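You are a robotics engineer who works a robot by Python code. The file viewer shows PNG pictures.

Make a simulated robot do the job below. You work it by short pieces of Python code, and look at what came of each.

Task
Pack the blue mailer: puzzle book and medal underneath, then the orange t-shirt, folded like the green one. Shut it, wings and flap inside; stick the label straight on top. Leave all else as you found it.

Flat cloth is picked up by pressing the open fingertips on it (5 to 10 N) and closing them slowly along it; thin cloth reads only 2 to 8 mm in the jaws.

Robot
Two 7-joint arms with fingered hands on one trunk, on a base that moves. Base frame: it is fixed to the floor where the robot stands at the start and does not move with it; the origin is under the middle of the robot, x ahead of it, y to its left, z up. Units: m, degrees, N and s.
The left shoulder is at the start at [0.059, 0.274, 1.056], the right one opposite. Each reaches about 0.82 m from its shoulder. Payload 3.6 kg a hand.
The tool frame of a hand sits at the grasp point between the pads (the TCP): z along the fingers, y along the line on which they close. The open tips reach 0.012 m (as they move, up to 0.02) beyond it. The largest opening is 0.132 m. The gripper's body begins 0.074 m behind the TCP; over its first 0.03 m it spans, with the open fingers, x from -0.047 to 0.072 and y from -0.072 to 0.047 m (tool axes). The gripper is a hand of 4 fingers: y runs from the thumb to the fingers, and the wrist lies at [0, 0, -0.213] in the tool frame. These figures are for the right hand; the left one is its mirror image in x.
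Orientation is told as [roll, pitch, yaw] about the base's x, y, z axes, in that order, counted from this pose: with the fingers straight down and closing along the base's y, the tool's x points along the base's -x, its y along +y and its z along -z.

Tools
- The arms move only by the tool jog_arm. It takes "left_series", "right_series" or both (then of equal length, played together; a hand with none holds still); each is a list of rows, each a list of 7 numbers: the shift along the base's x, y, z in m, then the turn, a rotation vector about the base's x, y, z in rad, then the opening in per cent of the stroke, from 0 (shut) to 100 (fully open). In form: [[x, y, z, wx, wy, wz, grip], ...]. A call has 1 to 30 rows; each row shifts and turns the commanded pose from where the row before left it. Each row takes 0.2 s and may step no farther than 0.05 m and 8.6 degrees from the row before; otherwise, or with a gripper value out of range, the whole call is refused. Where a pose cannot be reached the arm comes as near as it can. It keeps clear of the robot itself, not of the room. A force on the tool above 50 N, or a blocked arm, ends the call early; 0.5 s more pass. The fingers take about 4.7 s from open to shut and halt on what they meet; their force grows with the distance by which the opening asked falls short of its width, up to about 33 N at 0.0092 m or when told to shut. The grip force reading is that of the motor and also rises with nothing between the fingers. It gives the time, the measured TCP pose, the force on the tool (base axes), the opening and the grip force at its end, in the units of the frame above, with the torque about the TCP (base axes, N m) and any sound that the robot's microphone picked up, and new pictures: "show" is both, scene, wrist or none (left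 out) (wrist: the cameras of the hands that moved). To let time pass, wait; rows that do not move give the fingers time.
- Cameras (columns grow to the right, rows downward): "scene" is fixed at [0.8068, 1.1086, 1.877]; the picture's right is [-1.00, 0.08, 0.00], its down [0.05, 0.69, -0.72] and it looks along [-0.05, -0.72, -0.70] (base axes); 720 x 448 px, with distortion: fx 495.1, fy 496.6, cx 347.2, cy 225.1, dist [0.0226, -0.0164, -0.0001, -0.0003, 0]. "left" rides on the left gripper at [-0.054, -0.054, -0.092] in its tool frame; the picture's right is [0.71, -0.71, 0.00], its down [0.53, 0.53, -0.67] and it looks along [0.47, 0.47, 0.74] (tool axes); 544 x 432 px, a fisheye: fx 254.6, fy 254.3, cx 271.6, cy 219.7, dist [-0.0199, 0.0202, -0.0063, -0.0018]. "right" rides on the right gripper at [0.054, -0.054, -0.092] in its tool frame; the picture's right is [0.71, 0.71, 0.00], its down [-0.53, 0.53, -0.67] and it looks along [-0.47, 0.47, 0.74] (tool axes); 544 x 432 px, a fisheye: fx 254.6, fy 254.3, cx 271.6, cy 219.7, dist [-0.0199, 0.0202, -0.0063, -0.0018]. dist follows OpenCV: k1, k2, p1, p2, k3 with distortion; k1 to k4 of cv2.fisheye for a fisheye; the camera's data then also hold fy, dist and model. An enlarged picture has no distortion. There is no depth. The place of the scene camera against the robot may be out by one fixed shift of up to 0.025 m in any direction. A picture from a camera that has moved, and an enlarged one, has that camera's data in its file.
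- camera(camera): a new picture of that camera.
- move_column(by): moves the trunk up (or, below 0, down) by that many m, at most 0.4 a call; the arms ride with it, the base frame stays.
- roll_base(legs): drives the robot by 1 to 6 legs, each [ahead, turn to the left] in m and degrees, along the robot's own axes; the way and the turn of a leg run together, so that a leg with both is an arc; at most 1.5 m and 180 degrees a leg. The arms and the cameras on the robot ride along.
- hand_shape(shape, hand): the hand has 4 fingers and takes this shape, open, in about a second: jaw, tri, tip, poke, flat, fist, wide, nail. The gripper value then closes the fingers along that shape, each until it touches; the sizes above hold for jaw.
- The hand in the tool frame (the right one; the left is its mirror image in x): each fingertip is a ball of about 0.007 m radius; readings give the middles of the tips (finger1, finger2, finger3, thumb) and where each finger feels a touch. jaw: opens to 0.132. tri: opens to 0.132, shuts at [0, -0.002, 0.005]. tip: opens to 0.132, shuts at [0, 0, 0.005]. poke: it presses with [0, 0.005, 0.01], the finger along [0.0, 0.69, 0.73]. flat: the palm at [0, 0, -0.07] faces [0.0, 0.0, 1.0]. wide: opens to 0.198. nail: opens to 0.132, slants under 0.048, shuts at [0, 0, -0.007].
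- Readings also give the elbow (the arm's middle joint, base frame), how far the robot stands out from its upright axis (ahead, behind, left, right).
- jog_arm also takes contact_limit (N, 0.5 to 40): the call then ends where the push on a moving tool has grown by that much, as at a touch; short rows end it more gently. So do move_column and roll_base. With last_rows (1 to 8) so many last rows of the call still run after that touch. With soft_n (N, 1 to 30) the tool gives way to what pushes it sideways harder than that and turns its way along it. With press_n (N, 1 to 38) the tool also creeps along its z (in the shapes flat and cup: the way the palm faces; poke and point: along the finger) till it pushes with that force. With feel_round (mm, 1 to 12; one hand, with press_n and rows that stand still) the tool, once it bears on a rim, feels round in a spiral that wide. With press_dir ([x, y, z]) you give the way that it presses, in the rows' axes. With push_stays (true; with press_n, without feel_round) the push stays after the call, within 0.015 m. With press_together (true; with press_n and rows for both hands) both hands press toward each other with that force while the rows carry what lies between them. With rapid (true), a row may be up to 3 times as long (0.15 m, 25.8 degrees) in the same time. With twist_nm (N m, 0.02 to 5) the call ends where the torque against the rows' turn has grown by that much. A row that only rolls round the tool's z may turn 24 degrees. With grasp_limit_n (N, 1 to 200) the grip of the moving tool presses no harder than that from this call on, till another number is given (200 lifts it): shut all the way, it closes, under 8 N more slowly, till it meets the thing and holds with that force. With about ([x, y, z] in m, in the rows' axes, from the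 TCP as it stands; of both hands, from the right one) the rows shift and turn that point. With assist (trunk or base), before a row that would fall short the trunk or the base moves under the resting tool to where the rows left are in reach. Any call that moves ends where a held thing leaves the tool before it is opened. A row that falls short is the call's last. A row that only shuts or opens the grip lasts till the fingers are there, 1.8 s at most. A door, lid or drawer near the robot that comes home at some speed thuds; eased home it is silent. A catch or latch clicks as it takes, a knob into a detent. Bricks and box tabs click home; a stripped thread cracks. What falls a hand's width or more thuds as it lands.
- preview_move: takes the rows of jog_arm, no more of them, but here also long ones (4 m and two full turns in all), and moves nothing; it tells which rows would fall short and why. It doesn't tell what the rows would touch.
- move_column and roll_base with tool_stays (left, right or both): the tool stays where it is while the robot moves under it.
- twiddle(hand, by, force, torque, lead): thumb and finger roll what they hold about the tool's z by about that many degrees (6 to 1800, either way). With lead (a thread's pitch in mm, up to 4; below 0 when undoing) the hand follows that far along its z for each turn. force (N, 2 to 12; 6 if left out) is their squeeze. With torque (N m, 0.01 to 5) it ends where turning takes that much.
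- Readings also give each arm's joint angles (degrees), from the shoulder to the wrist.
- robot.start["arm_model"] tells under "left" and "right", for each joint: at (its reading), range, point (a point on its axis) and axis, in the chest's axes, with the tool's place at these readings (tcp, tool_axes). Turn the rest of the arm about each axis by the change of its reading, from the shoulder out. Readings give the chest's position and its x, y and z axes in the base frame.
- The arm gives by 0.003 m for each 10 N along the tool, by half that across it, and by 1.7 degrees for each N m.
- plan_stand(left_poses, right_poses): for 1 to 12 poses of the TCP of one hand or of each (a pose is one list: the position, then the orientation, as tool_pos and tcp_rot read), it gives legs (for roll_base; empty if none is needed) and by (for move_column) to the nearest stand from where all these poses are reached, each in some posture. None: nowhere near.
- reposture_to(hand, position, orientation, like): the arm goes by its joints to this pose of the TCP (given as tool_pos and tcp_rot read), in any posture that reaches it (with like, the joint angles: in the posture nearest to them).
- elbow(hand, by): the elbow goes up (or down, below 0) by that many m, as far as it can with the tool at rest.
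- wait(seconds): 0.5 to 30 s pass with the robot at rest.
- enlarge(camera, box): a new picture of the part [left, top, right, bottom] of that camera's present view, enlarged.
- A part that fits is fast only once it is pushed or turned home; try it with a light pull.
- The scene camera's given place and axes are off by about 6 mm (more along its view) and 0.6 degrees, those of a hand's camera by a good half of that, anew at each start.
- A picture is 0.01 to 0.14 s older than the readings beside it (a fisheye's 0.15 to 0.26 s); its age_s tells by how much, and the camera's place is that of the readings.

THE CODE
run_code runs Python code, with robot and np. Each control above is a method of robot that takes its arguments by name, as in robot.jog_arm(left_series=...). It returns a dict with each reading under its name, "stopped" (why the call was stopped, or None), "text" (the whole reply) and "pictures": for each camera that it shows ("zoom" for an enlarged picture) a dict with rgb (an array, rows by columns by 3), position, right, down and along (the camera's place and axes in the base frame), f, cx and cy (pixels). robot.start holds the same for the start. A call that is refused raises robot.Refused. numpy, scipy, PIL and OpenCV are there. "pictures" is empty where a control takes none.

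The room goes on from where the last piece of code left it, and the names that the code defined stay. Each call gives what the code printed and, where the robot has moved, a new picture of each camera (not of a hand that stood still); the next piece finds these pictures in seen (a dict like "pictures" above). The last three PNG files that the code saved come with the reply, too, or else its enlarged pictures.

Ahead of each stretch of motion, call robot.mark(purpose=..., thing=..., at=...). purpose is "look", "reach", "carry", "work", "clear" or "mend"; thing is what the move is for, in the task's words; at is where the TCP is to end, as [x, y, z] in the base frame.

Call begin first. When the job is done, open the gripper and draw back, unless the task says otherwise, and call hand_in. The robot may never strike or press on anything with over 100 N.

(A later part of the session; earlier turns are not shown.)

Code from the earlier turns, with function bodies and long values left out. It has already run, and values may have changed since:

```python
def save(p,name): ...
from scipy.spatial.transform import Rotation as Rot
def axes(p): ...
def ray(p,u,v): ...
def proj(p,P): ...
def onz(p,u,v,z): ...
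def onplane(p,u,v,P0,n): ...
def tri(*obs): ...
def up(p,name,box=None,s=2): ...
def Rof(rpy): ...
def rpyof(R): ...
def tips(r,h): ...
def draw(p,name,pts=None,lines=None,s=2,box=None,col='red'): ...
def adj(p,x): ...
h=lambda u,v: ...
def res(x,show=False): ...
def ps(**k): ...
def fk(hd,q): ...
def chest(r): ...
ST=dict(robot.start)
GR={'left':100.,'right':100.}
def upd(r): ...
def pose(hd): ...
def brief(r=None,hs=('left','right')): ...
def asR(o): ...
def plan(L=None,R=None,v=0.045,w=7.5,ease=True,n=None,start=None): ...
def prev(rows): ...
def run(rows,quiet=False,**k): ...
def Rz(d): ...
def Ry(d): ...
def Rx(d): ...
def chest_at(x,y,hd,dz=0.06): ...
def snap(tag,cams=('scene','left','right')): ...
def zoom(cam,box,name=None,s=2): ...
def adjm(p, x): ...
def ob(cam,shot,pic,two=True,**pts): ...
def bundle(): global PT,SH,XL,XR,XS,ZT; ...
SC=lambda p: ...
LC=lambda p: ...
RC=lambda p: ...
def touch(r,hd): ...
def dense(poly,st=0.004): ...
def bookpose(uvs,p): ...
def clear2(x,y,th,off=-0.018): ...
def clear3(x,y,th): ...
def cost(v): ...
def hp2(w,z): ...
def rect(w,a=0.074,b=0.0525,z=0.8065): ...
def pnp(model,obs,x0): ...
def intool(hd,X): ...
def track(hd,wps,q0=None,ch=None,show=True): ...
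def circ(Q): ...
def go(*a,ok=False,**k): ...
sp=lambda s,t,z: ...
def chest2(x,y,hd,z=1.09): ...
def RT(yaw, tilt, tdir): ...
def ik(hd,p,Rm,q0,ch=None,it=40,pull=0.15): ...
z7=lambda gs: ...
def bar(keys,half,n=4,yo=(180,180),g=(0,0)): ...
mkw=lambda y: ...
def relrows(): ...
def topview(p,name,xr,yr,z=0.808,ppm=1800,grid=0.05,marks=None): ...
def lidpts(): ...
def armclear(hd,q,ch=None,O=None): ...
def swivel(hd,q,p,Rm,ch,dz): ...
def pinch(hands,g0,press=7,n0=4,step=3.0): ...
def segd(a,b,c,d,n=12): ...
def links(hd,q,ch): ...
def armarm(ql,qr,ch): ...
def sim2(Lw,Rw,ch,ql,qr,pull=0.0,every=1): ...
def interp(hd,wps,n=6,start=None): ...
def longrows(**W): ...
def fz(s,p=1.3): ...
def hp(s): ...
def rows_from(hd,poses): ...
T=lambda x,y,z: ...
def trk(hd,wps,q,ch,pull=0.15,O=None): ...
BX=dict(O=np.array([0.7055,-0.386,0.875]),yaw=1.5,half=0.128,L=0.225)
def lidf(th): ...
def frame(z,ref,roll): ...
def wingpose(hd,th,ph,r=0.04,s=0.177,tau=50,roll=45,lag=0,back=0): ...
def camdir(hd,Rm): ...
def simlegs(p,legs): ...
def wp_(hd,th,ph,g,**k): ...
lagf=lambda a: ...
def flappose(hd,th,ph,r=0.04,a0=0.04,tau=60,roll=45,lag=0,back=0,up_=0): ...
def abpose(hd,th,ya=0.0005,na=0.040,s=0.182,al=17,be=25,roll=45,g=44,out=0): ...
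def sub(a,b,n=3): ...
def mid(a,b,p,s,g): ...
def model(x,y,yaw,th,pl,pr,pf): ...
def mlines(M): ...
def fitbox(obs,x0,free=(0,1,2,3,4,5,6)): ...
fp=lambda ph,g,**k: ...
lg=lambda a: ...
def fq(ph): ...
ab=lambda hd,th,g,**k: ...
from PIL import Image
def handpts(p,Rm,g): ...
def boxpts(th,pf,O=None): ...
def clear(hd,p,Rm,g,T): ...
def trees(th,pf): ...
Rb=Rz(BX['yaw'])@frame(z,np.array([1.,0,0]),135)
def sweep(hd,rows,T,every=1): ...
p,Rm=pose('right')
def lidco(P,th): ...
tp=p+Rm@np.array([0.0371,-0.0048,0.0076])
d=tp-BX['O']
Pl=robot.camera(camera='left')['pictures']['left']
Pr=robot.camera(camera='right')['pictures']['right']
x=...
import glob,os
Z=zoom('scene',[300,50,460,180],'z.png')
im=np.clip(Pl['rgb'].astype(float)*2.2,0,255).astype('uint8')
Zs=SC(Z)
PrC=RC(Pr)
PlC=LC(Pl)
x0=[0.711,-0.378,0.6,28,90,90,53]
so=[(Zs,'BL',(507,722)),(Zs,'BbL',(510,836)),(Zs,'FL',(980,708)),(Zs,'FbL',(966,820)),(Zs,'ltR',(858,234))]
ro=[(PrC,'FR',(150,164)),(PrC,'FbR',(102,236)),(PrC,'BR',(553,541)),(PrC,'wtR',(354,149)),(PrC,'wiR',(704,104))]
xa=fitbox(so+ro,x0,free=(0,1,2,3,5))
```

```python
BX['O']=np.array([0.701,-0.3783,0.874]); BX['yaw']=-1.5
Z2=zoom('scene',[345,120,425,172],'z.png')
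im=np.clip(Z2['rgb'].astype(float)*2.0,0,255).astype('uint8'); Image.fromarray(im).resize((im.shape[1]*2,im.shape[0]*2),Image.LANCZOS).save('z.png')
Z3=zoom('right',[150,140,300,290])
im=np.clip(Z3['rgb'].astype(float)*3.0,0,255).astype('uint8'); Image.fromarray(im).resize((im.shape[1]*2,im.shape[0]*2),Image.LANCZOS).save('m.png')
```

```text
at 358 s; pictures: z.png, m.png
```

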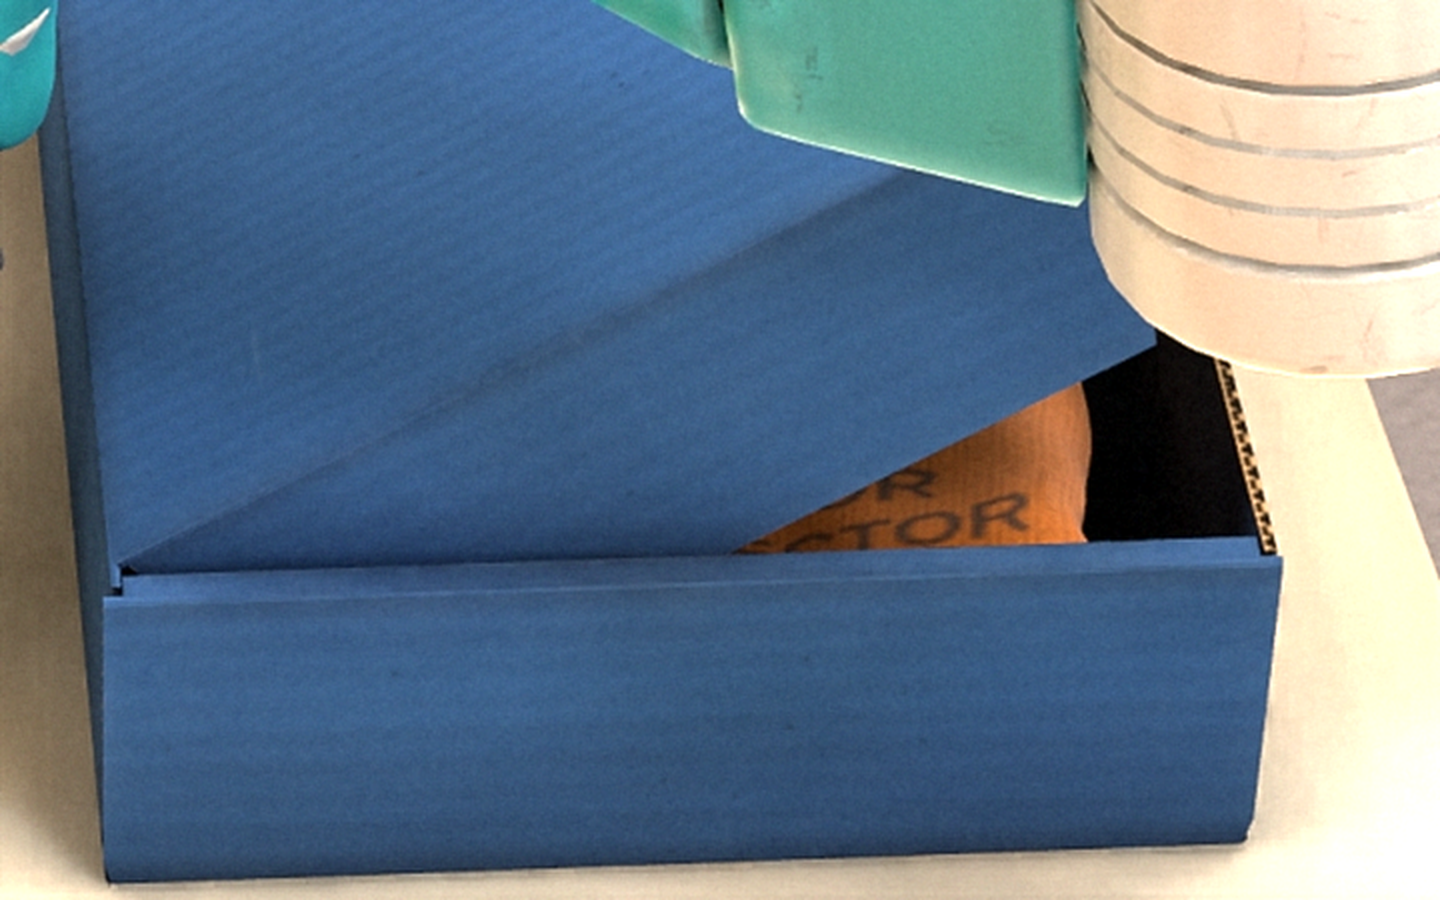

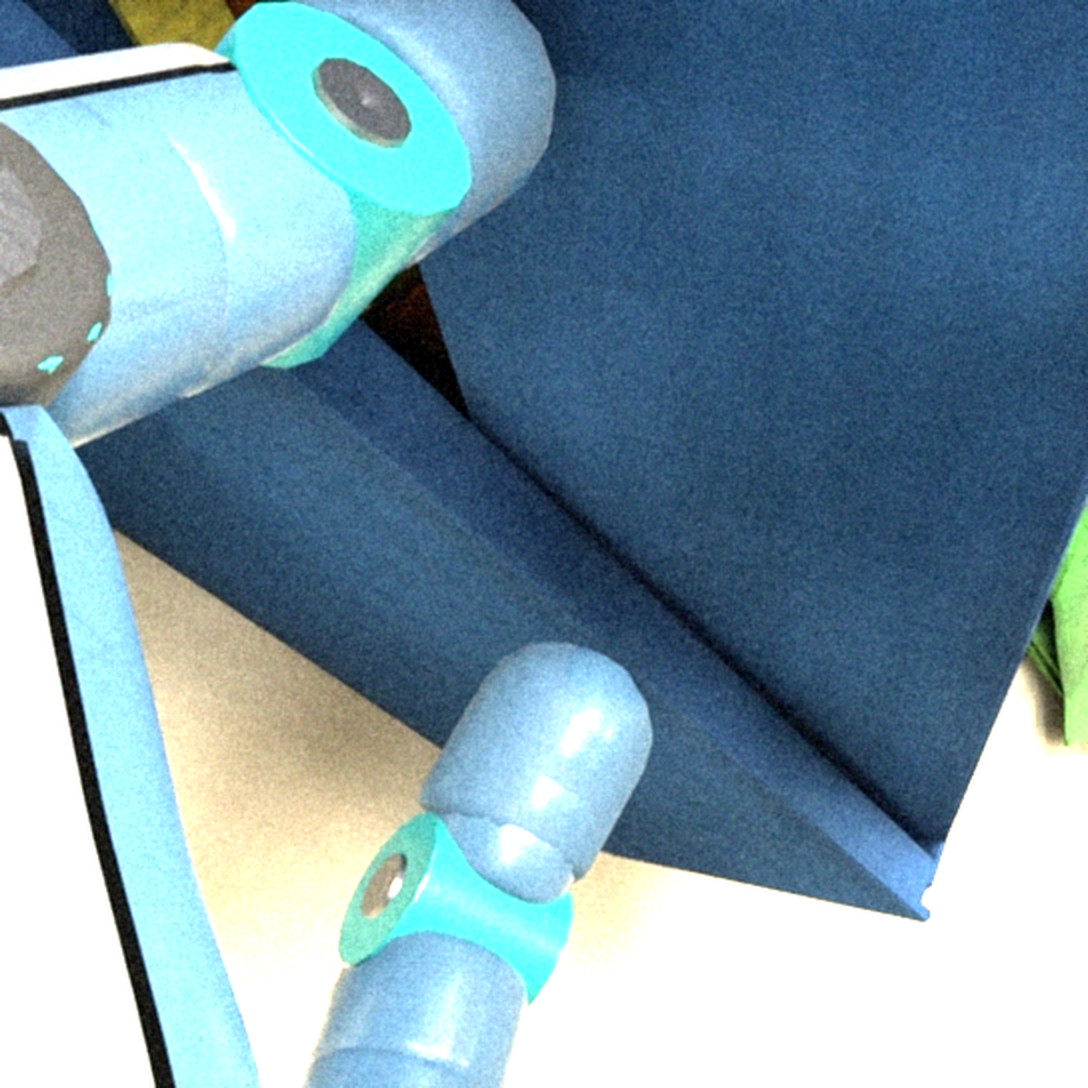

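```python
def fpose(th,s,e_,psi,gam,g=50,nn=-0.0075):
    u,n,e=lidf(th); hd_=-u*np.cos(np.radians(psi))+e*np.sin(np.radians(psi)); c,s_=np.cos(np.radians(gam)),np.sin(np.radians(gam))
    z=hd_*c+n*s_; f=n*c-hd_*s_; Rm=frame(z,-f,-45); t=BX['O']+s*u+e_*e+nn*n
    return (t-Rm@np.array([0.007+0.00066*g,0,0.005]),Rm,g)
def tp4(P):
    rho=0.007+0.00066*P[2]; return P[0]+np.array([[rho,0,.005],[0,rho,.005],[-rho,0,.005],[0,-rho,.005]])@P[1].T
print(lidco(tips(ST,'right'),29.8))
K=[(23,0.176,-0.113,62,26),(21.5,0.192,-0.106,50,54),(21,0.202,-0.092,22,68),(21,0.203,-0.04,3,68),(21,0.203,0.02,0,66)]
WR=[fpose(*k) for k in K]
for k,P in zip(K,WR):
    print(k,clear('right',P[0],P[1],50,trees(k[0],53))); print(lidco(tp4(P),k[0]))
LID=np.vstack([v[::7] for v in boxpts(22,53).values()])
ch=chest(ST); qr=np.array(ST['right_joint angles']); ql=np.array(ST['left_joint angles'])
WF=[fpose(21,0.197,0.02,0,45),fpose(21,0.190,0.02,0,35),fpose(12,0.190,0.02,0,35),fpose(10,0.2,0.02,0,60),fpose(0,0.2,0.02,0,65)]
q=trk('right',WR+WF,qr,ch,pull=0)
print(robot.preview_move(**longrows(right=WR+WF))['text'])
```

```text
[[ 0.1681 -0.0081 -0.1226]
 [ 0.118  -0.019  -0.1435]
 [ 0.1137  0.0342 -0.161 ]
 [ 0.1648  0.0451 -0.1403]]
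(23, 0.176, -0.113, 62, 26) {'lid': -0.0032, 'flap': 0.0173, 'wl': 0.2193, 'wr': -0.0022, 'back': 0.1201, 'front': 0.0865, 'sl': 0.2498, 'sr': 0.049, 'zmin': 0.919}
[[ 0.176  -0.0075 -0.113 ]
 [ 0.1644 -0.0583 -0.0911]
 [ 0.1144 -0.0583 -0.1177]
 [ 0.1261 -0.0075 -0.1396]]
(21.5, 0.192, -0.106, 50, 54) {'lid': 0.0006, 'flap': 0.0101, 'wl': 0.1927, 'wr': 0.0096, 'back': 0.1187, 'front': 0.0857, 'sl': 0.2227, 'sr': 0.0547, 'zmin': 0.928}
[[ 0.192  -0.0075 -0.106 ]
 [ 0.1626 -0.0408 -0.0709]
 [ 0.1192 -0.0408 -0.1073]
 [ 0.1487 -0.0075 -0.1424]]
(21, 0.202, -0.092, 22, 68) {'lid': 0.0007, 'flap': 0.0097, 'wl': 0.1861, 'wr': 0.0115, 'back': 0.1255, 'front': 0.0824, 'sl': 0.2131, 'sr': 0.0652, 'zmin': 0.939}
[[ 0.202  -0.0075 -0.092 ]
 [ 0.1534 -0.0287 -0.0724]
 [ 0.1322 -0.0287 -0.1248]
 [ 0.1808 -0.0075 -0.1444]]
(21, 0.203, -0.04, 3, 68) {'lid': 0.0006, 'flap': 0.01, 'wl': 0.1507, 'wr': 0.0182, 'back': 0.1431, 'front': 0.0823, 'sl': 0.1816, 'sr': 0.0815, 'zmin': 0.946}
[[ 0.203  -0.0075 -0.04  ]
 [ 0.1506 -0.0287 -0.0373]
 [ 0.1477 -0.0287 -0.0937]
 [ 0.2    -0.0075 -0.0965]]
(21, 0.203, 0.02, 0, 66) {'lid': 0.0006, 'flap': 0.0095, 'wl': 0.0904, 'wr': 0.0741, 'back': 0.1482, 'front': 0.0823, 'sl': 0.1341, 'sr': 0.1212, 'zmin': 0.947}
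[[ 0.203  -0.0075  0.02  ]
 [ 0.1513 -0.0305  0.02  ]
 [ 0.1513 -0.0305 -0.0366]
 [ 0.203  -0.0075 -0.0366]]
r [ 0.576 -0.494  0.964] [ 54. -17.  -5.] q [ 122.   66. -133.  127. -111.   -9. -171.] err 0.0378 elb [ 0.42 -0.85  1.27] lid 0.032
r [ 0.562 -0.484  0.958] [27. -3. -2.] q [ 145.   40. -146.  118. -163.  -21.  -89.] err 0.0152 elb [ 0.4  -0.7   1.37] lid 0.035
r [ 0.549 -0.483  0.956] [  7.   4. -26.] q [ 154.   21. -146.  112. -163.  -35.  -51.] err 0.0632 elb [ 0.37 -0.59  1.38] lid 0.03
r [ 0.542 -0.441  0.959] [  1.   0. -44.] q [ 158.    9. -146.  105. -163.  -40.  -25.] err 0.0553 elb [ 0.34 -0.53  1.37] lid 0.026
r [ 0.542 -0.382  0.96 ] [  2.  -2. -47.] q [ 159.    1. -146.   96. -163.  -44.  -15.] err 0.0256 elb [ 0.33 -0.49  1.35] lid 0.029
r [ 0.543 -0.382  0.968] [ 17. -17. -49.] q [ 169.   -5. -145.  109. -163.  -22.   -9.] err 0.0291 elb [ 0.28 -0.46  1.35] lid 0.008
r [ 0.547 -0.383  0.969] [ 25. -23. -52.] q [ 169.  -10. -142.  114. -163.  -12.   -3.] err 0.0797 elb [ 0.27 -0.44  1.33] lid -0.034
r [ 0.534 -0.382  0.944] [ 33. -29. -55.] q [ 169.  -17. -135.  121. -163.   -3.    7.] err 0.1475 elb [ 0.26 -0.41  1.3 ] lid -0.047
r [ 0.53  -0.382  0.93 ] [ 14. -14. -48.] q [ 169.   -6. -143.  110. -163.  -20.   -9.] err 0.0989 elb [ 0.28 -0.46  1.34] lid -0.045
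r [ 0.524 -0.382  0.898] [ 18. -17. -49.] q [ 169.  -12. -140.  113. -163.  -10.   -4.] err 0.0025 elb [ 0.27 -0.43  1.32] lid -0.043
right hand would fall short: row 1, 2, 3 (row 1: joint 7 at its end (1 is at the shoulder); short by 0.022 m and 44.0 degrees; another posture of the arm reaches the last pose; with assist the robot looks for a place from which the rows are in reach)
right fingertips at the last pose, as now bent (base frame): [[0.501, -0.353, 0.881], [0.552, -0.355, 0.905], [0.55, -0.41, 0.905], [0.5, -0.41, 0.881]]
at 358 s; pictures: scene
```

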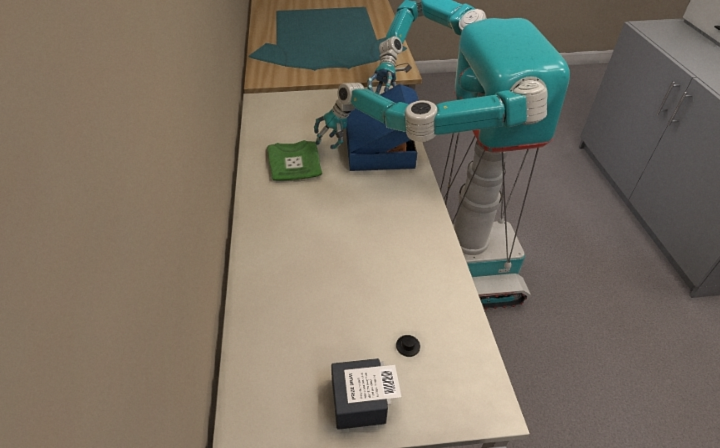

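```python
def fpose(th,s,e_,psi,gam,g=50,nn=-0.0075):
    u,n,e=lidf(th); hd_=-u*np.cos(np.radians(psi))+e*np.sin(np.radians(psi)); c,s_=np.cos(np.radians(gam)),np.sin(np.radians(gam))
    z=hd_*c+n*s_; f=n*c-hd_*s_; Rm=frame(z,-f,45); t=BX['O']+s*u+e_*e+nn*n
    return (t-Rm@np.array([0.007+0.00066*g,0,0.005]),Rm,g)
WR=[fpose(*k) for k in K]
for k,P in zip(K,WR):
    print(k,clear('right',P[0],P[1],50,trees(k[0],53))); print(lidco(tp4(P),k[0]))
WF=[fpose(21,0.197,0.02,0,45),fpose(21,0.190,0.02,0,35),fpose(12,0.190,0.02,0,35),fpose(10,0.2,0.02,0,60),fpose(0,0.2,0.02,0,65)]
q=trk('right',WR+WF,qr,ch,pull=0)
print(robot.preview_move(**longrows(right=WR+WF))['text'])
```

```text
(23, 0.176, -0.113, 62, 26) {'lid': 0.0005, 'flap': 0.033, 'wl': 0.2336, 'wr': 0.0012, 'back': 0.1169, 'front': 0.0355, 'sl': 0.2542, 'sr': 0.0211, 'zmin': 0.877}
[[ 0.176  -0.0075 -0.113 ]
 [ 0.1261 -0.0075 -0.1396]
 [ 0.1377  0.0433 -0.1615]
 [ 0.1876  0.0433 -0.1349]]
(21.5, 0.192, -0.106, 50, 54) {'lid': 0.0006, 'flap': 0.0167, 'wl': 0.2203, 'wr': 0.0096, 'back': 0.1364, 'front': 0.0515, 'sl': 0.2477, 'sr': 0.0503, 'zmin': 0.908}
[[ 0.192  -0.0075 -0.106 ]
 [ 0.1487 -0.0075 -0.1424]
 [ 0.1781  0.0258 -0.1774]
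 [ 0.2214  0.0258 -0.1411]]
(21, 0.202, -0.092, 22, 68) {'lid': 0.0007, 'flap': 0.0064, 'wl': 0.1935, 'wr': 0.0115, 'back': 0.1684, 'front': 0.068, 'sl': 0.2299, 'sr': 0.0652, 'zmin': 0.936}
[[ 0.202  -0.0075 -0.092 ]
 [ 0.1808 -0.0075 -0.1444]
 [ 0.2294  0.0137 -0.1641]
 [ 0.2506  0.0137 -0.1116]]
(21, 0.203, -0.04, 3, 68) {'lid': 0.0006, 'flap': 0.008, 'wl': 0.1276, 'wr': 0.0236, 'back': 0.1898, 'front': 0.0719, 'sl': 0.1835, 'sr': 0.0804, 'zmin': 0.945}
[[ 0.203  -0.0075 -0.04  ]
 [ 0.2    -0.0075 -0.0965]
 [ 0.2524  0.0137 -0.0992]
 [ 0.2554  0.0137 -0.0427]]
(21, 0.203, 0.02, 0, 66) {'lid': 0.0006, 'flap': 0.0086, 'wl': 0.0879, 'wr': 0.0763, 'back': 0.1939, 'front': 0.0715, 'sl': 0.1339, 'sr': 0.1205, 'zmin': 0.944}
[[ 0.203  -0.0075  0.02  ]
 [ 0.203  -0.0075 -0.0366]
 [ 0.2547  0.0155 -0.0366]
 [ 0.2547  0.0155  0.02  ]]
r [ 0.545 -0.515  0.922] [ 27.  51. -74.] q [  93.   78. -106.  133. -101.    7. -104.] err 0.0002 elb [ 0.4  -0.92  1.18] lid 0.024
r [ 0.522 -0.518  0.938] [  3.  27. -91.] q [ 112.   69. -106.  130.  -75.   38. -102.] err 0.0 elb [ 0.42 -0.86  1.24] lid 0.021
r [ 0.495 -0.502  0.953] [  -4.    7. -116.] q [ 124.   54. -108.  126.  -65.   53.  -71.] err 0.0 elb [ 0.44 -0.78  1.29] lid 0.017
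r [ 0.485 -0.442  0.958] [  -0.    1. -134.] q [ 130.   38. -107.  118.  -59.   55.  -47.] err 0.0 elb [ 0.45 -0.69  1.32] lid 0.019
r [ 0.486 -0.381  0.957] [   2.    2. -136.] q [ 132.   27. -105.  108.  -57.   57.  -42.] err 0.0 elb [ 0.45 -0.63  1.31] lid 0.023
r [ 0.492 -0.381  0.945] [  17.   17. -134.] q [ 147.   18. -114.  118.  -78.   44.  -15.] err 0.0 elb [ 0.39 -0.57  1.36] lid 0.011
r [ 0.5   -0.381  0.937] [  25.   23. -131.] q [ 152.   11. -117.  121.  -90.   43.    2.] err 0.0 elb [ 0.36 -0.53  1.36] lid 0.002
r [ 0.492 -0.381  0.905] [  33.   29. -128.] q [ 155.   -0. -118.  123. -103.   47.   24.] err 0.0 elb [ 0.34 -0.48  1.33] lid -0.024
r [ 0.477 -0.381  0.911] [  14.   14. -135.] q [ 146.   14. -116.  118.  -77.   39.  -13.] err 0.0 elb [ 0.39 -0.55  1.34] lid -0.02
r [ 0.473 -0.381  0.874] [  18.   17. -134.] q [ 149.    4. -120.  120.  -89.   33.    5.] err 0.0 elb [ 0.37 -0.5   1.33] lid -0.039
every row is in reach
right fingertips at the last pose, as now bent (base frame): [[0.501, -0.353, 0.881], [0.499, -0.409, 0.881], [0.449, -0.408, 0.858], [0.45, -0.352, 0.857]]
at 358 s; pictures: scene
```

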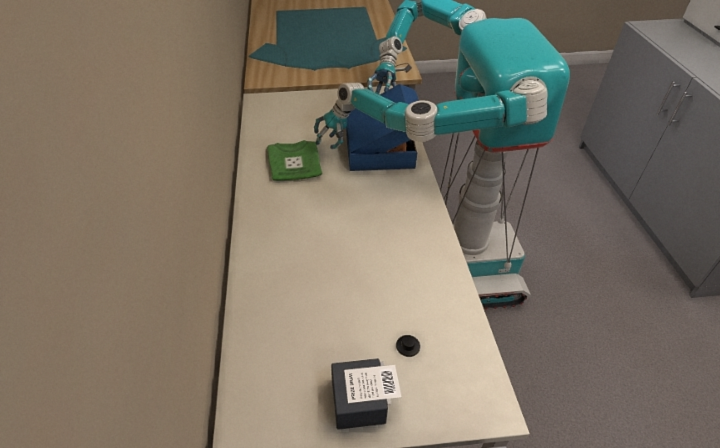

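```python
from scipy.interpolate import PchipInterpolator
def curpar(th):
    p,Rm=pose('right'); u,n,e=lidf(th); z=Rm[:,2]; gam=np.degrees(np.arcsin(z@n)); psi=np.degrees(np.arctan2(z@e,-z@u))
    t=lidco(p+Rm@np.array([0.007+0.00066*GR['right'],0,0.005]),th)[0]
    return np.array([th,t[0],t[2],psi,gam,GR['right'],t[1]])
def fpath(k0,Ks,ts,N):
    A=np.array([k0]+[list(k)+[50,-0.0075][len(k)-5:] for k in Ks],float); I=PchipInterpolator([0]+list(ts),A)
    res=Rot.from_matrix(fpose(*k0)[1].T@pose('right')[1]).as_rotvec(); out=[]
    for t in np.linspace(0,ts[-1],N+1)[1:]:
        k=I(t); P=fpose(*k); w=max(0,1-t/ts[0]); Rm=P[1]@Rot.from_rotvec(res*w).as_matrix(); tv=np.array([0.007+0.00066*k[5],0,0.005])
        out.append((P[0]+P[1]@tv-Rm@tv,Rm,float(k[5])))
    return out
k0=curpar(29.8); print(k0, np.degrees(Rot.from_matrix(fpose(*k0)[1].T@pose('right')[1]).as_rotvec()))
PW=fpath(k0,[(22.5,0.178,-0.111,60,36)],[1],7)
rowsR=rows_from('right',PW)
Rb2=Rz(-2.1)@Rb; pl2=np.array([0.769,-0.378,0.856])
T22=trees(22,53); print(clear('left',pl2,Rb2,50,T22))
rowsL=plan(L=[(pl2,Rb2,50)],n=7)['left_series']
for P,th in zip(PW,np.linspace(29.8,22.5,8)[1:]): print(clear('right',P[0],P[1],50,trees(th,53)))
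pv=robot.preview_move(left_series=rowsL,right_series=rowsR)['text']; print(pv)
if pv.startswith('every'):
    robot.mark(purpose='work',thing='lid of the blue mailer: hold it down and pivot to the flap',at=PW[-1][0].round(3).tolist())
    r=run(dict(left_series=rowsL,right_series=rowsR),contact_limit=7)
    Z=zoom('scene',[300,50,460,180],'z.png')
```

```text
[29.8     0.1687 -0.1227 64.8696 14.5661 50.     -0.0084] [  0.      -0.     -11.4172]
{'lid': 0.0023, 'flap': 0.1617, 'wl': 0.0368, 'wr': 0.0829, 'back': 0.0013, 'front': 0.2132, 'sl': 0.0407, 'sr': 0.0922, 'zmin': 0.828}
{'lid': 0.0013, 'flap': 0.0332, 'wl': 0.2416, 'wr': 0.0035, 'back': 0.1138, 'front': 0.0531, 'sl': 0.2659, 'sr': 0.0285, 'zmin': 0.886}
{'lid': 0.0012, 'flap': 0.0331, 'wl': 0.24, 'wr': 0.0045, 'back': 0.1147, 'front': 0.0508, 'sl': 0.2637, 'sr': 0.0285, 'zmin': 0.886}
{'lid': 0.0011, 'flap': 0.0332, 'wl': 0.2383, 'wr': 0.0057, 'back': 0.1151, 'front': 0.0487, 'sl': 0.2614, 'sr': 0.0286, 'zmin': 0.886}
{'lid': 0.001, 'flap': 0.0336, 'wl': 0.2366, 'wr': 0.0069, 'back': 0.1158, 'front': 0.0469, 'sl': 0.2591, 'sr': 0.0289, 'zmin': 0.886}
{'lid': 0.0008, 'flap': 0.0338, 'wl': 0.235, 'wr': 0.0069, 'back': 0.1166, 'front': 0.0452, 'sl': 0.2568, 'sr': 0.0293, 'zmin': 0.886}
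{'lid': 0.0007, 'flap': 0.0338, 'wl': 0.2333, 'wr': 0.0065, 'back': 0.1176, 'front': 0.0439, 'sl': 0.2544, 'sr': 0.0297, 'zmin': 0.886}
{'lid': 0.0005, 'flap': 0.0336, 'wl': 0.2316, 'wr': 0.006, 'back': 0.1187, 'front': 0.0428, 'sl': 0.2521, 'sr': 0.0302, 'zmin': 0.887}
every row is in reach
left fingertips at the last pose, as now bent (base frame): [[0.747, -0.352, 0.835], [0.745, -0.407, 0.844], [0.796, -0.404, 0.868], [0.797, -0.349, 0.858]]
right fingertips at the last pose, as now bent (base frame): [[0.536, -0.485, 0.949], [0.58, -0.514, 0.93], [0.547, -0.542, 0.895], [0.503, -0.513, 0.913]]
t 360.3 stopped: None base [0.151, -0.4007, 1.5]
  left [0.7693, -0.3771, 0.8554] [-11.4, 24.8, 133.4] F [-0.2, -0.5, -0.2] gap 0.0655 gf 0.1 q [84.7, 21.8, -73.9, 66.1, 66.5, -64.7, -70.5]
  right [0.5412, -0.5172, 0.9248] [17.0, 43.3, -79.6] F [0.9, -0.5, 0.5] gap 0.0658 gf 0.1 q [89.9, 77.1, -93.9, 132.0, -85.5, 24.0, -113.5]
  * right_touch [[0.0406, -0.0036, 0.0125], None, None, None]
  * left joints allow a turn about the tool's z of [100.0, -270.0]
  * right joints allow a turn about the tool's z of [360.0, -60.0]
at 360 s; pictures: scene, right, left, z.png
```

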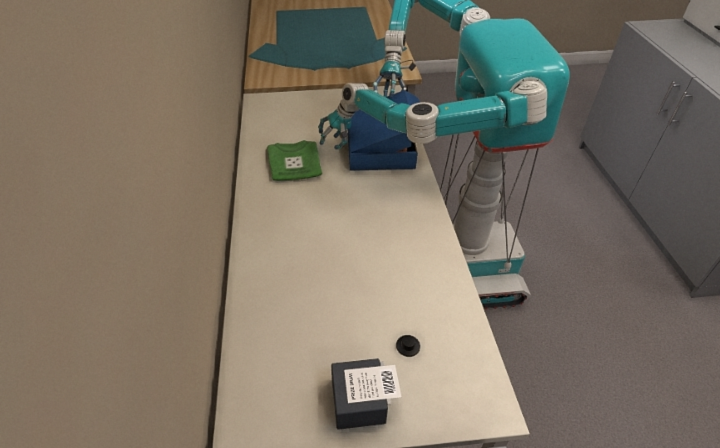

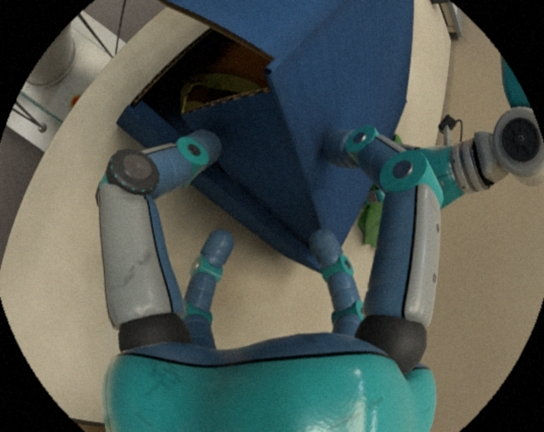

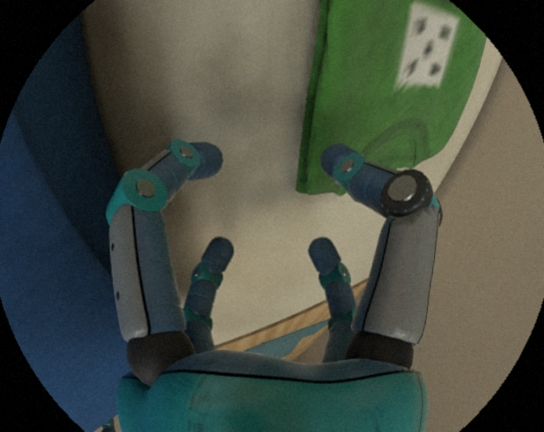

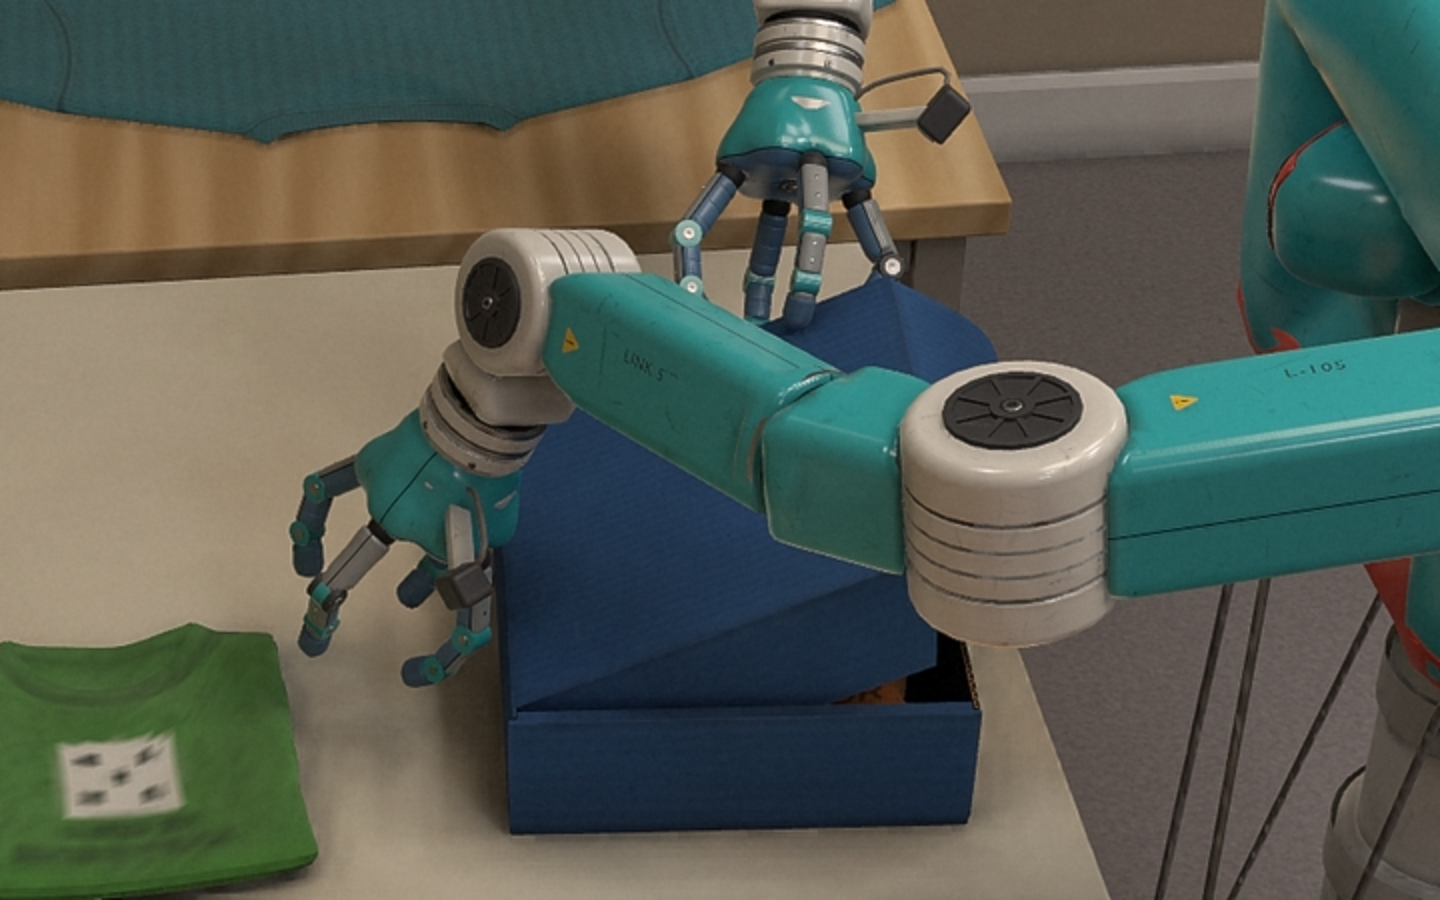

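```python
Zs=SC(Z)
so=[(Zs,'BL',(508,720)),(Zs,'BbL',(511,833)),(Zs,'FL',(982,709)),(Zs,'FbL',(968,822)),(Zs,'ltR',(888,276))]
xs=fitbox(so,[0.70,-0.378,-1,22,90,90,53],free=(0,1,2,3))
BX['O']=np.array([xs[0],xs[1]+0.001,0.874]); BX['yaw']=float(xs[2])
k0=curpar(22.5); print(k0)
PW=fpath(k0,[(21.5,0.192,-0.104,47,58),(21,0.201,-0.088,22,69),(21,0.203,-0.04,4,68),(21,0.203,0.01,0,66),(21,0.203,0.022,0,64)],[4.5,9.5,14,17.5,19],19)
rowsR=rows_from('right',PW); A=np.array(rowsR); print(np.linalg.norm(A[:,:3],axis=1).max(),np.degrees(np.linalg.norm(A[:,3:6],axis=1)).round(1))
T21=trees(21,53)
print([clear('right',P[0],P[1],50,T21)['flap'] for P in PW])
pv=robot.preview_move(right_series=rowsR)['text']; print(pv)
if pv.startswith('every') and abs(xs[0]-0.70)<0.006:
    robot.mark(purpose='reach',thing='front flap of the blue mailer',at=PW[-1][0].round(3).tolist())
    r=run(dict(right_series=rowsR))
    Z=zoom('scene',[300,50,460,180],'z.png'); Pr=robot.camera(camera='right')['pictures']['right']
    draw(RC(Pr),'m.png',lines=mlines(model(BX['O'][0],BX['O'][1],BX['yaw'],21,90,90,53)))
```

```text
[ 0.6979 -0.3818 -2.4318 22.2057 90.     90.     53.    ] [('BL', np.float64(1.2)), ('BbL', np.float64(0.7)), ('FL', np.float64(0.7)), ('FbL', np.float64(0.5)), ('ltR', np.float64(0.2))]
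[22.5     0.1732 -0.111  60.7097 36.1318 50.     -0.0092]
0.016500006060604946 [6.3 6.  5.7 5.2 5.  5.6 6.  5.8 5.3 4.6 4.8 4.6 3.8 2.6 1.7 1.5 1.1 0.9 1.5]
[0.0273, 0.0229, 0.0187, 0.014, 0.0093, 0.0041, 0.0001, 0.0018, 0.0054, 0.0073, 0.0088, 0.0055, 0.0051, 0.0071, 0.0081, 0.0088, 0.0088, 0.0082, 0.0069]
every row is in reach
right fingertips at the last pose, as now bent (base frame): [[0.511, -0.351, 0.954], [0.509, -0.407, 0.954], [0.454, -0.404, 0.949], [0.455, -0.349, 0.949]]
t 364.6 stopped: None base [0.151, -0.4007, 1.5]
  right [0.4824, -0.3778, 0.9571] [3.7, 3.4, -137.0] F [0.0, -1.1, -0.4] gap 0.0661 gf 0.2 q [126.2, 27.7, -96.8, 109.0, -65.8, 63.9, -33.9]
  * right_touch [None, None, None, [0.0063, -0.0436, 0.0]]
  * right joints allow a turn about the tool's z of [250.0, -140.0]
at 365 s; pictures: scene, right, z.png, m.png
```

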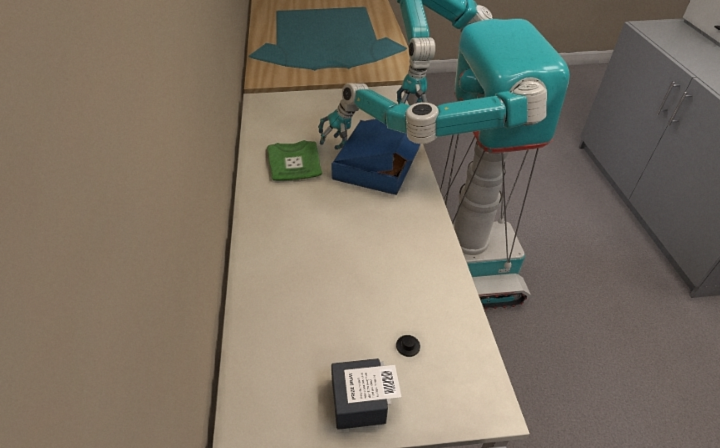

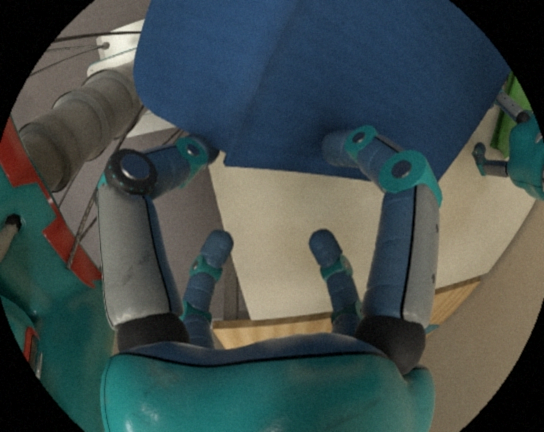

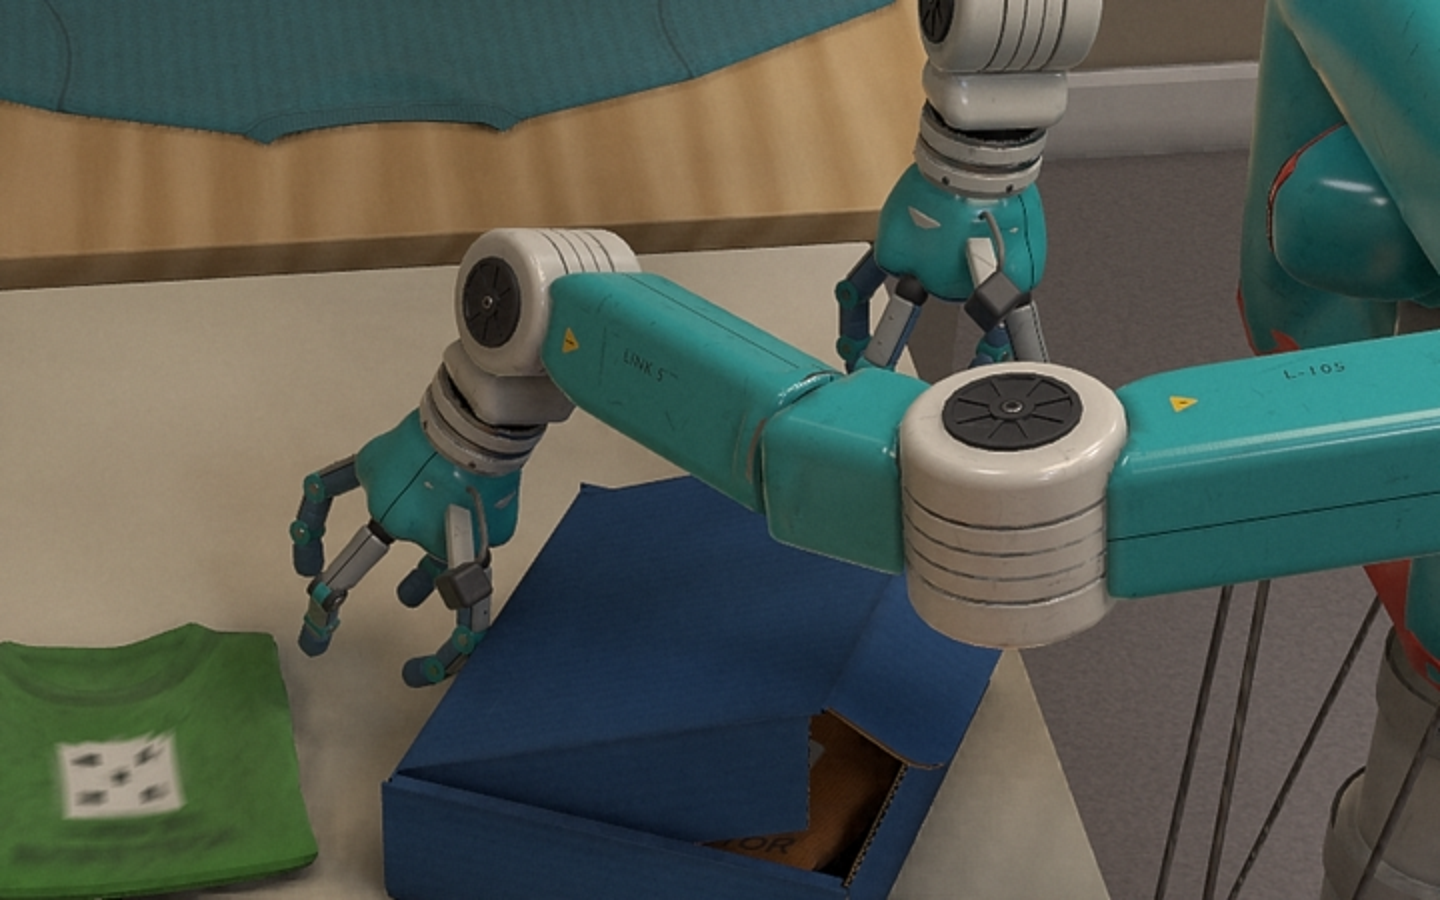

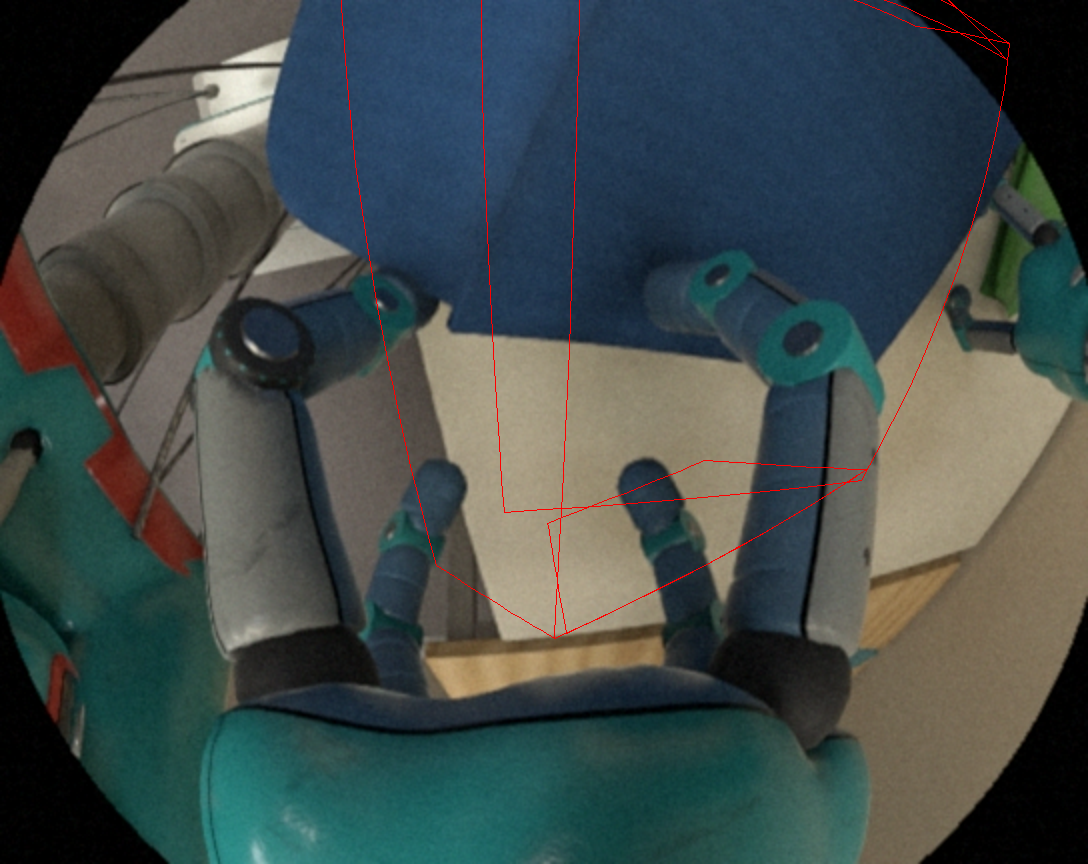

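```python
Z=zoom('scene',[300,85,460,205],'z.png'); Zs=SC(Z)
brief(); print(ST.get('left_touch'), r.get('left_touch'))
Pl=robot.camera(camera='left')['pictures']['left']; up(Pl,'l1.png')
```

```text
t 364.6 stopped: None base [0.151, -0.4007, 1.5]
  left [0.7692, -0.3772, 0.8556] [-11.4, 24.8, 133.4] F [-0.3, -0.3, -0.2] gap 0.0658 gf 0.1 q [84.8, 21.8, -73.9, 66.2, 66.6, -64.8, -70.5]
  right [0.4824, -0.3778, 0.9571] [3.7, 3.4, -137.0] F [0.0, -1.1, -0.4] gap 0.0661 gf 0.2 q [126.2, 27.7, -96.8, 109.0, -65.8, 63.9, -33.9]
[None, [0.004, 0.0406, 0.013], None, None] None
at 365 s; pictures: z.png, l1.png
```

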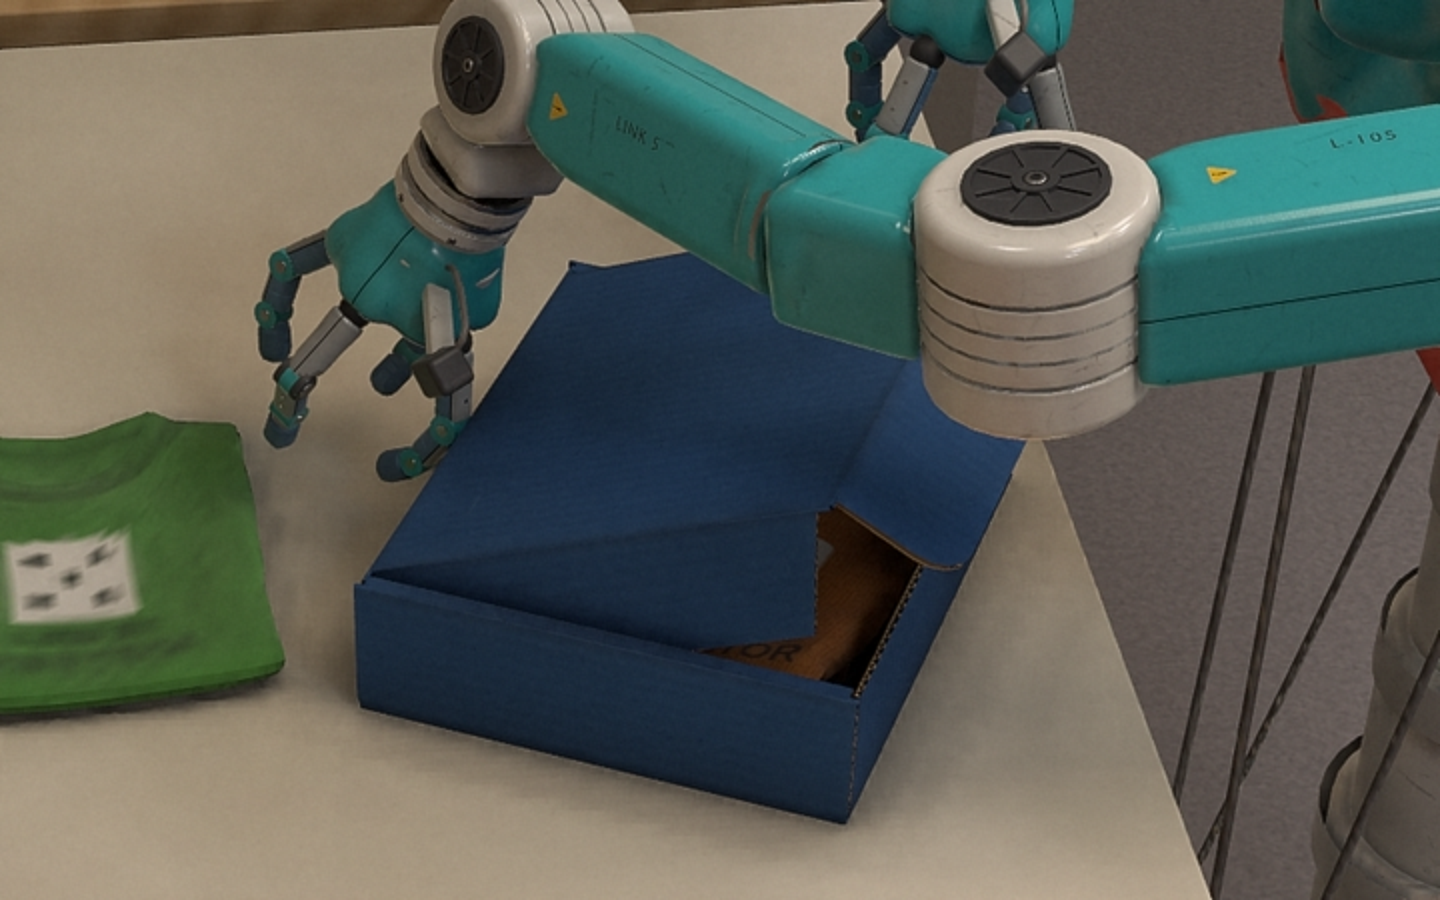

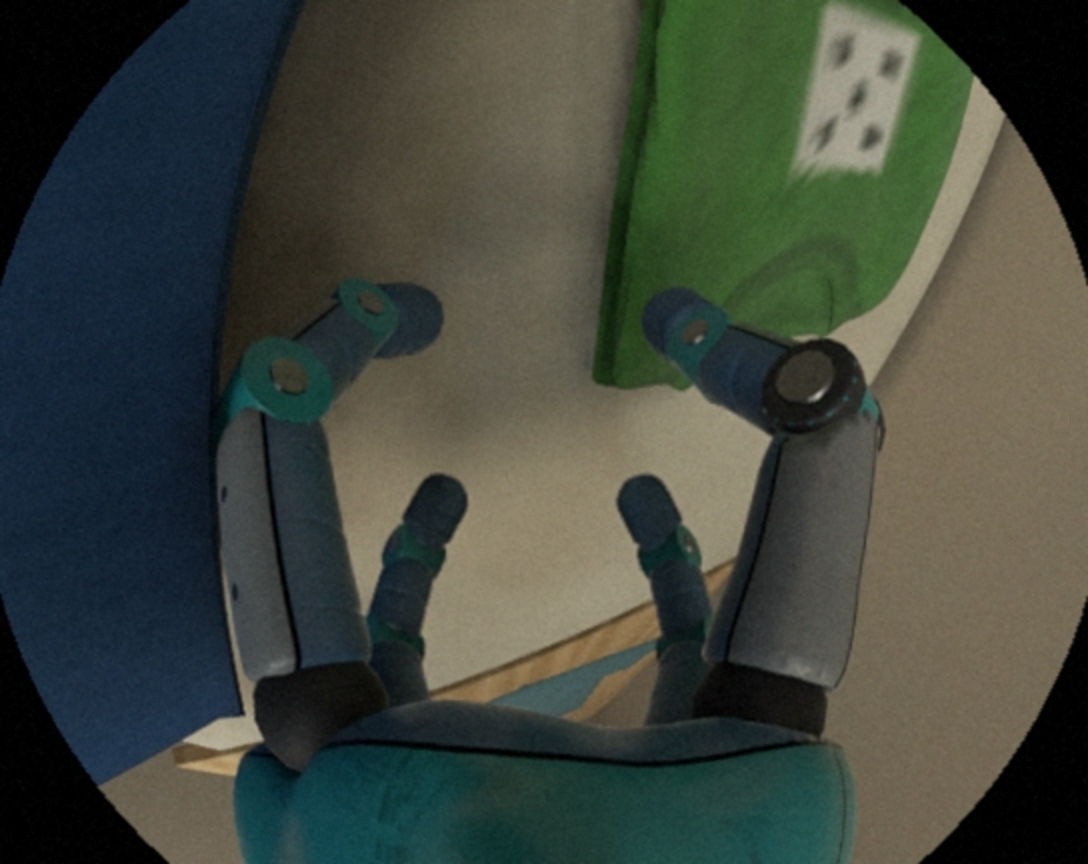

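```python
so=[(Zs,'BL',(355,585)),(Zs,'BbL',(359,706)),(Zs,'FL',(856,701)),(Zs,'FbL',(846,823)),(Zs,'BR',(570,261)),(Zs,'ltL',(833,505)),(Zs,'wtL',(815,638)),(Zs,'wiL',(819,513)),(Zs,'ftL',(957,570))]
xs=fitbox(so,[0.70,-0.33,-25,21,90,90,53],free=(0,1,2,3,4,6))
PrC=RC(Pr)
draw(Zs,'z.png',lines=mlines(model(*xs))); draw(PrC,'m.png',lines=mlines(model(*xs)))
M=model(*xs); print({k:v.round(3) for k,v in M.items()})
BX['O']=np.array([xs[0],xs[1],0.874]); BX['yaw']=float(xs[2])
print(lidco(tips(ST,'right'),xs[3])); print(lidco(tips(ST,'left'),0))
```

```text
[  0.7085  -0.325  -25.4193  22.4735  85.995   90.      51.1943] [('BL', np.float64(1.3)), ('BbL', np.float64(0.8)), ('FL', np.float64(1.2)), ('FbL', np.float64(0.8)), ('BR', np.float64(0.3)), ('ltL', np.float64(2.3)), ('wtL', np.float64(0.0)), ('wiL', np.float64(0.5)), ('ftL', np.float64(1.4))]
{'hL': array([ 0.763, -0.21 ,  0.874]), 'wtL': array([ 0.58 , -0.118,  0.896]), 'wmL': array([ 0.664, -0.158,  0.858]), 'wiL': array([ 0.581, -0.123,  0.957]), 'ltL': array([ 0.577, -0.121,  0.959]), 'ftL': array([ 0.524, -0.115,  0.932]), 'FL': array([ 0.562, -0.104,  0.874]), 'BL': array([ 0.768, -0.202,  0.874]), 'FbL': array([ 0.562, -0.104,  0.804]), 'BbL': array([ 0.768, -0.202,  0.804]), 'hR': array([ 0.654, -0.44 ,  0.874]), 'wtR': array([ 0.469, -0.352,  0.896]), 'wmR': array([ 0.553, -0.392,  0.857]), 'wiR': array([ 0.472, -0.354,  0.957]), 'ltR': array([ 0.467, -0.351,  0.959]), 'ftR': array([ 0.429, -0.315,  0.932]), 'FR': array([ 0.445, -0.351,  0.874]), 'BR': array([ 0.651, -0.449,  0.874]), 'FbR': array([ 0.445, -0.351,  0.804]), 'BbR': array([ 0.651, -0.449,  0.804])}
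[[ 0.1847 -0.0113 -0.1073]
 [ 0.1644 -0.0194 -0.1587]
 [ 0.21    0.0046 -0.1811]
 [ 0.2306  0.0132 -0.1296]]
[[-0.0454  0.0401 -0.0081]
 [-0.0683  0.0297 -0.0582]
 [-0.1136  0.0068 -0.0341]
 [-0.0902  0.0157  0.0157]]
at 365 s; pictures: z.png, m.png
```

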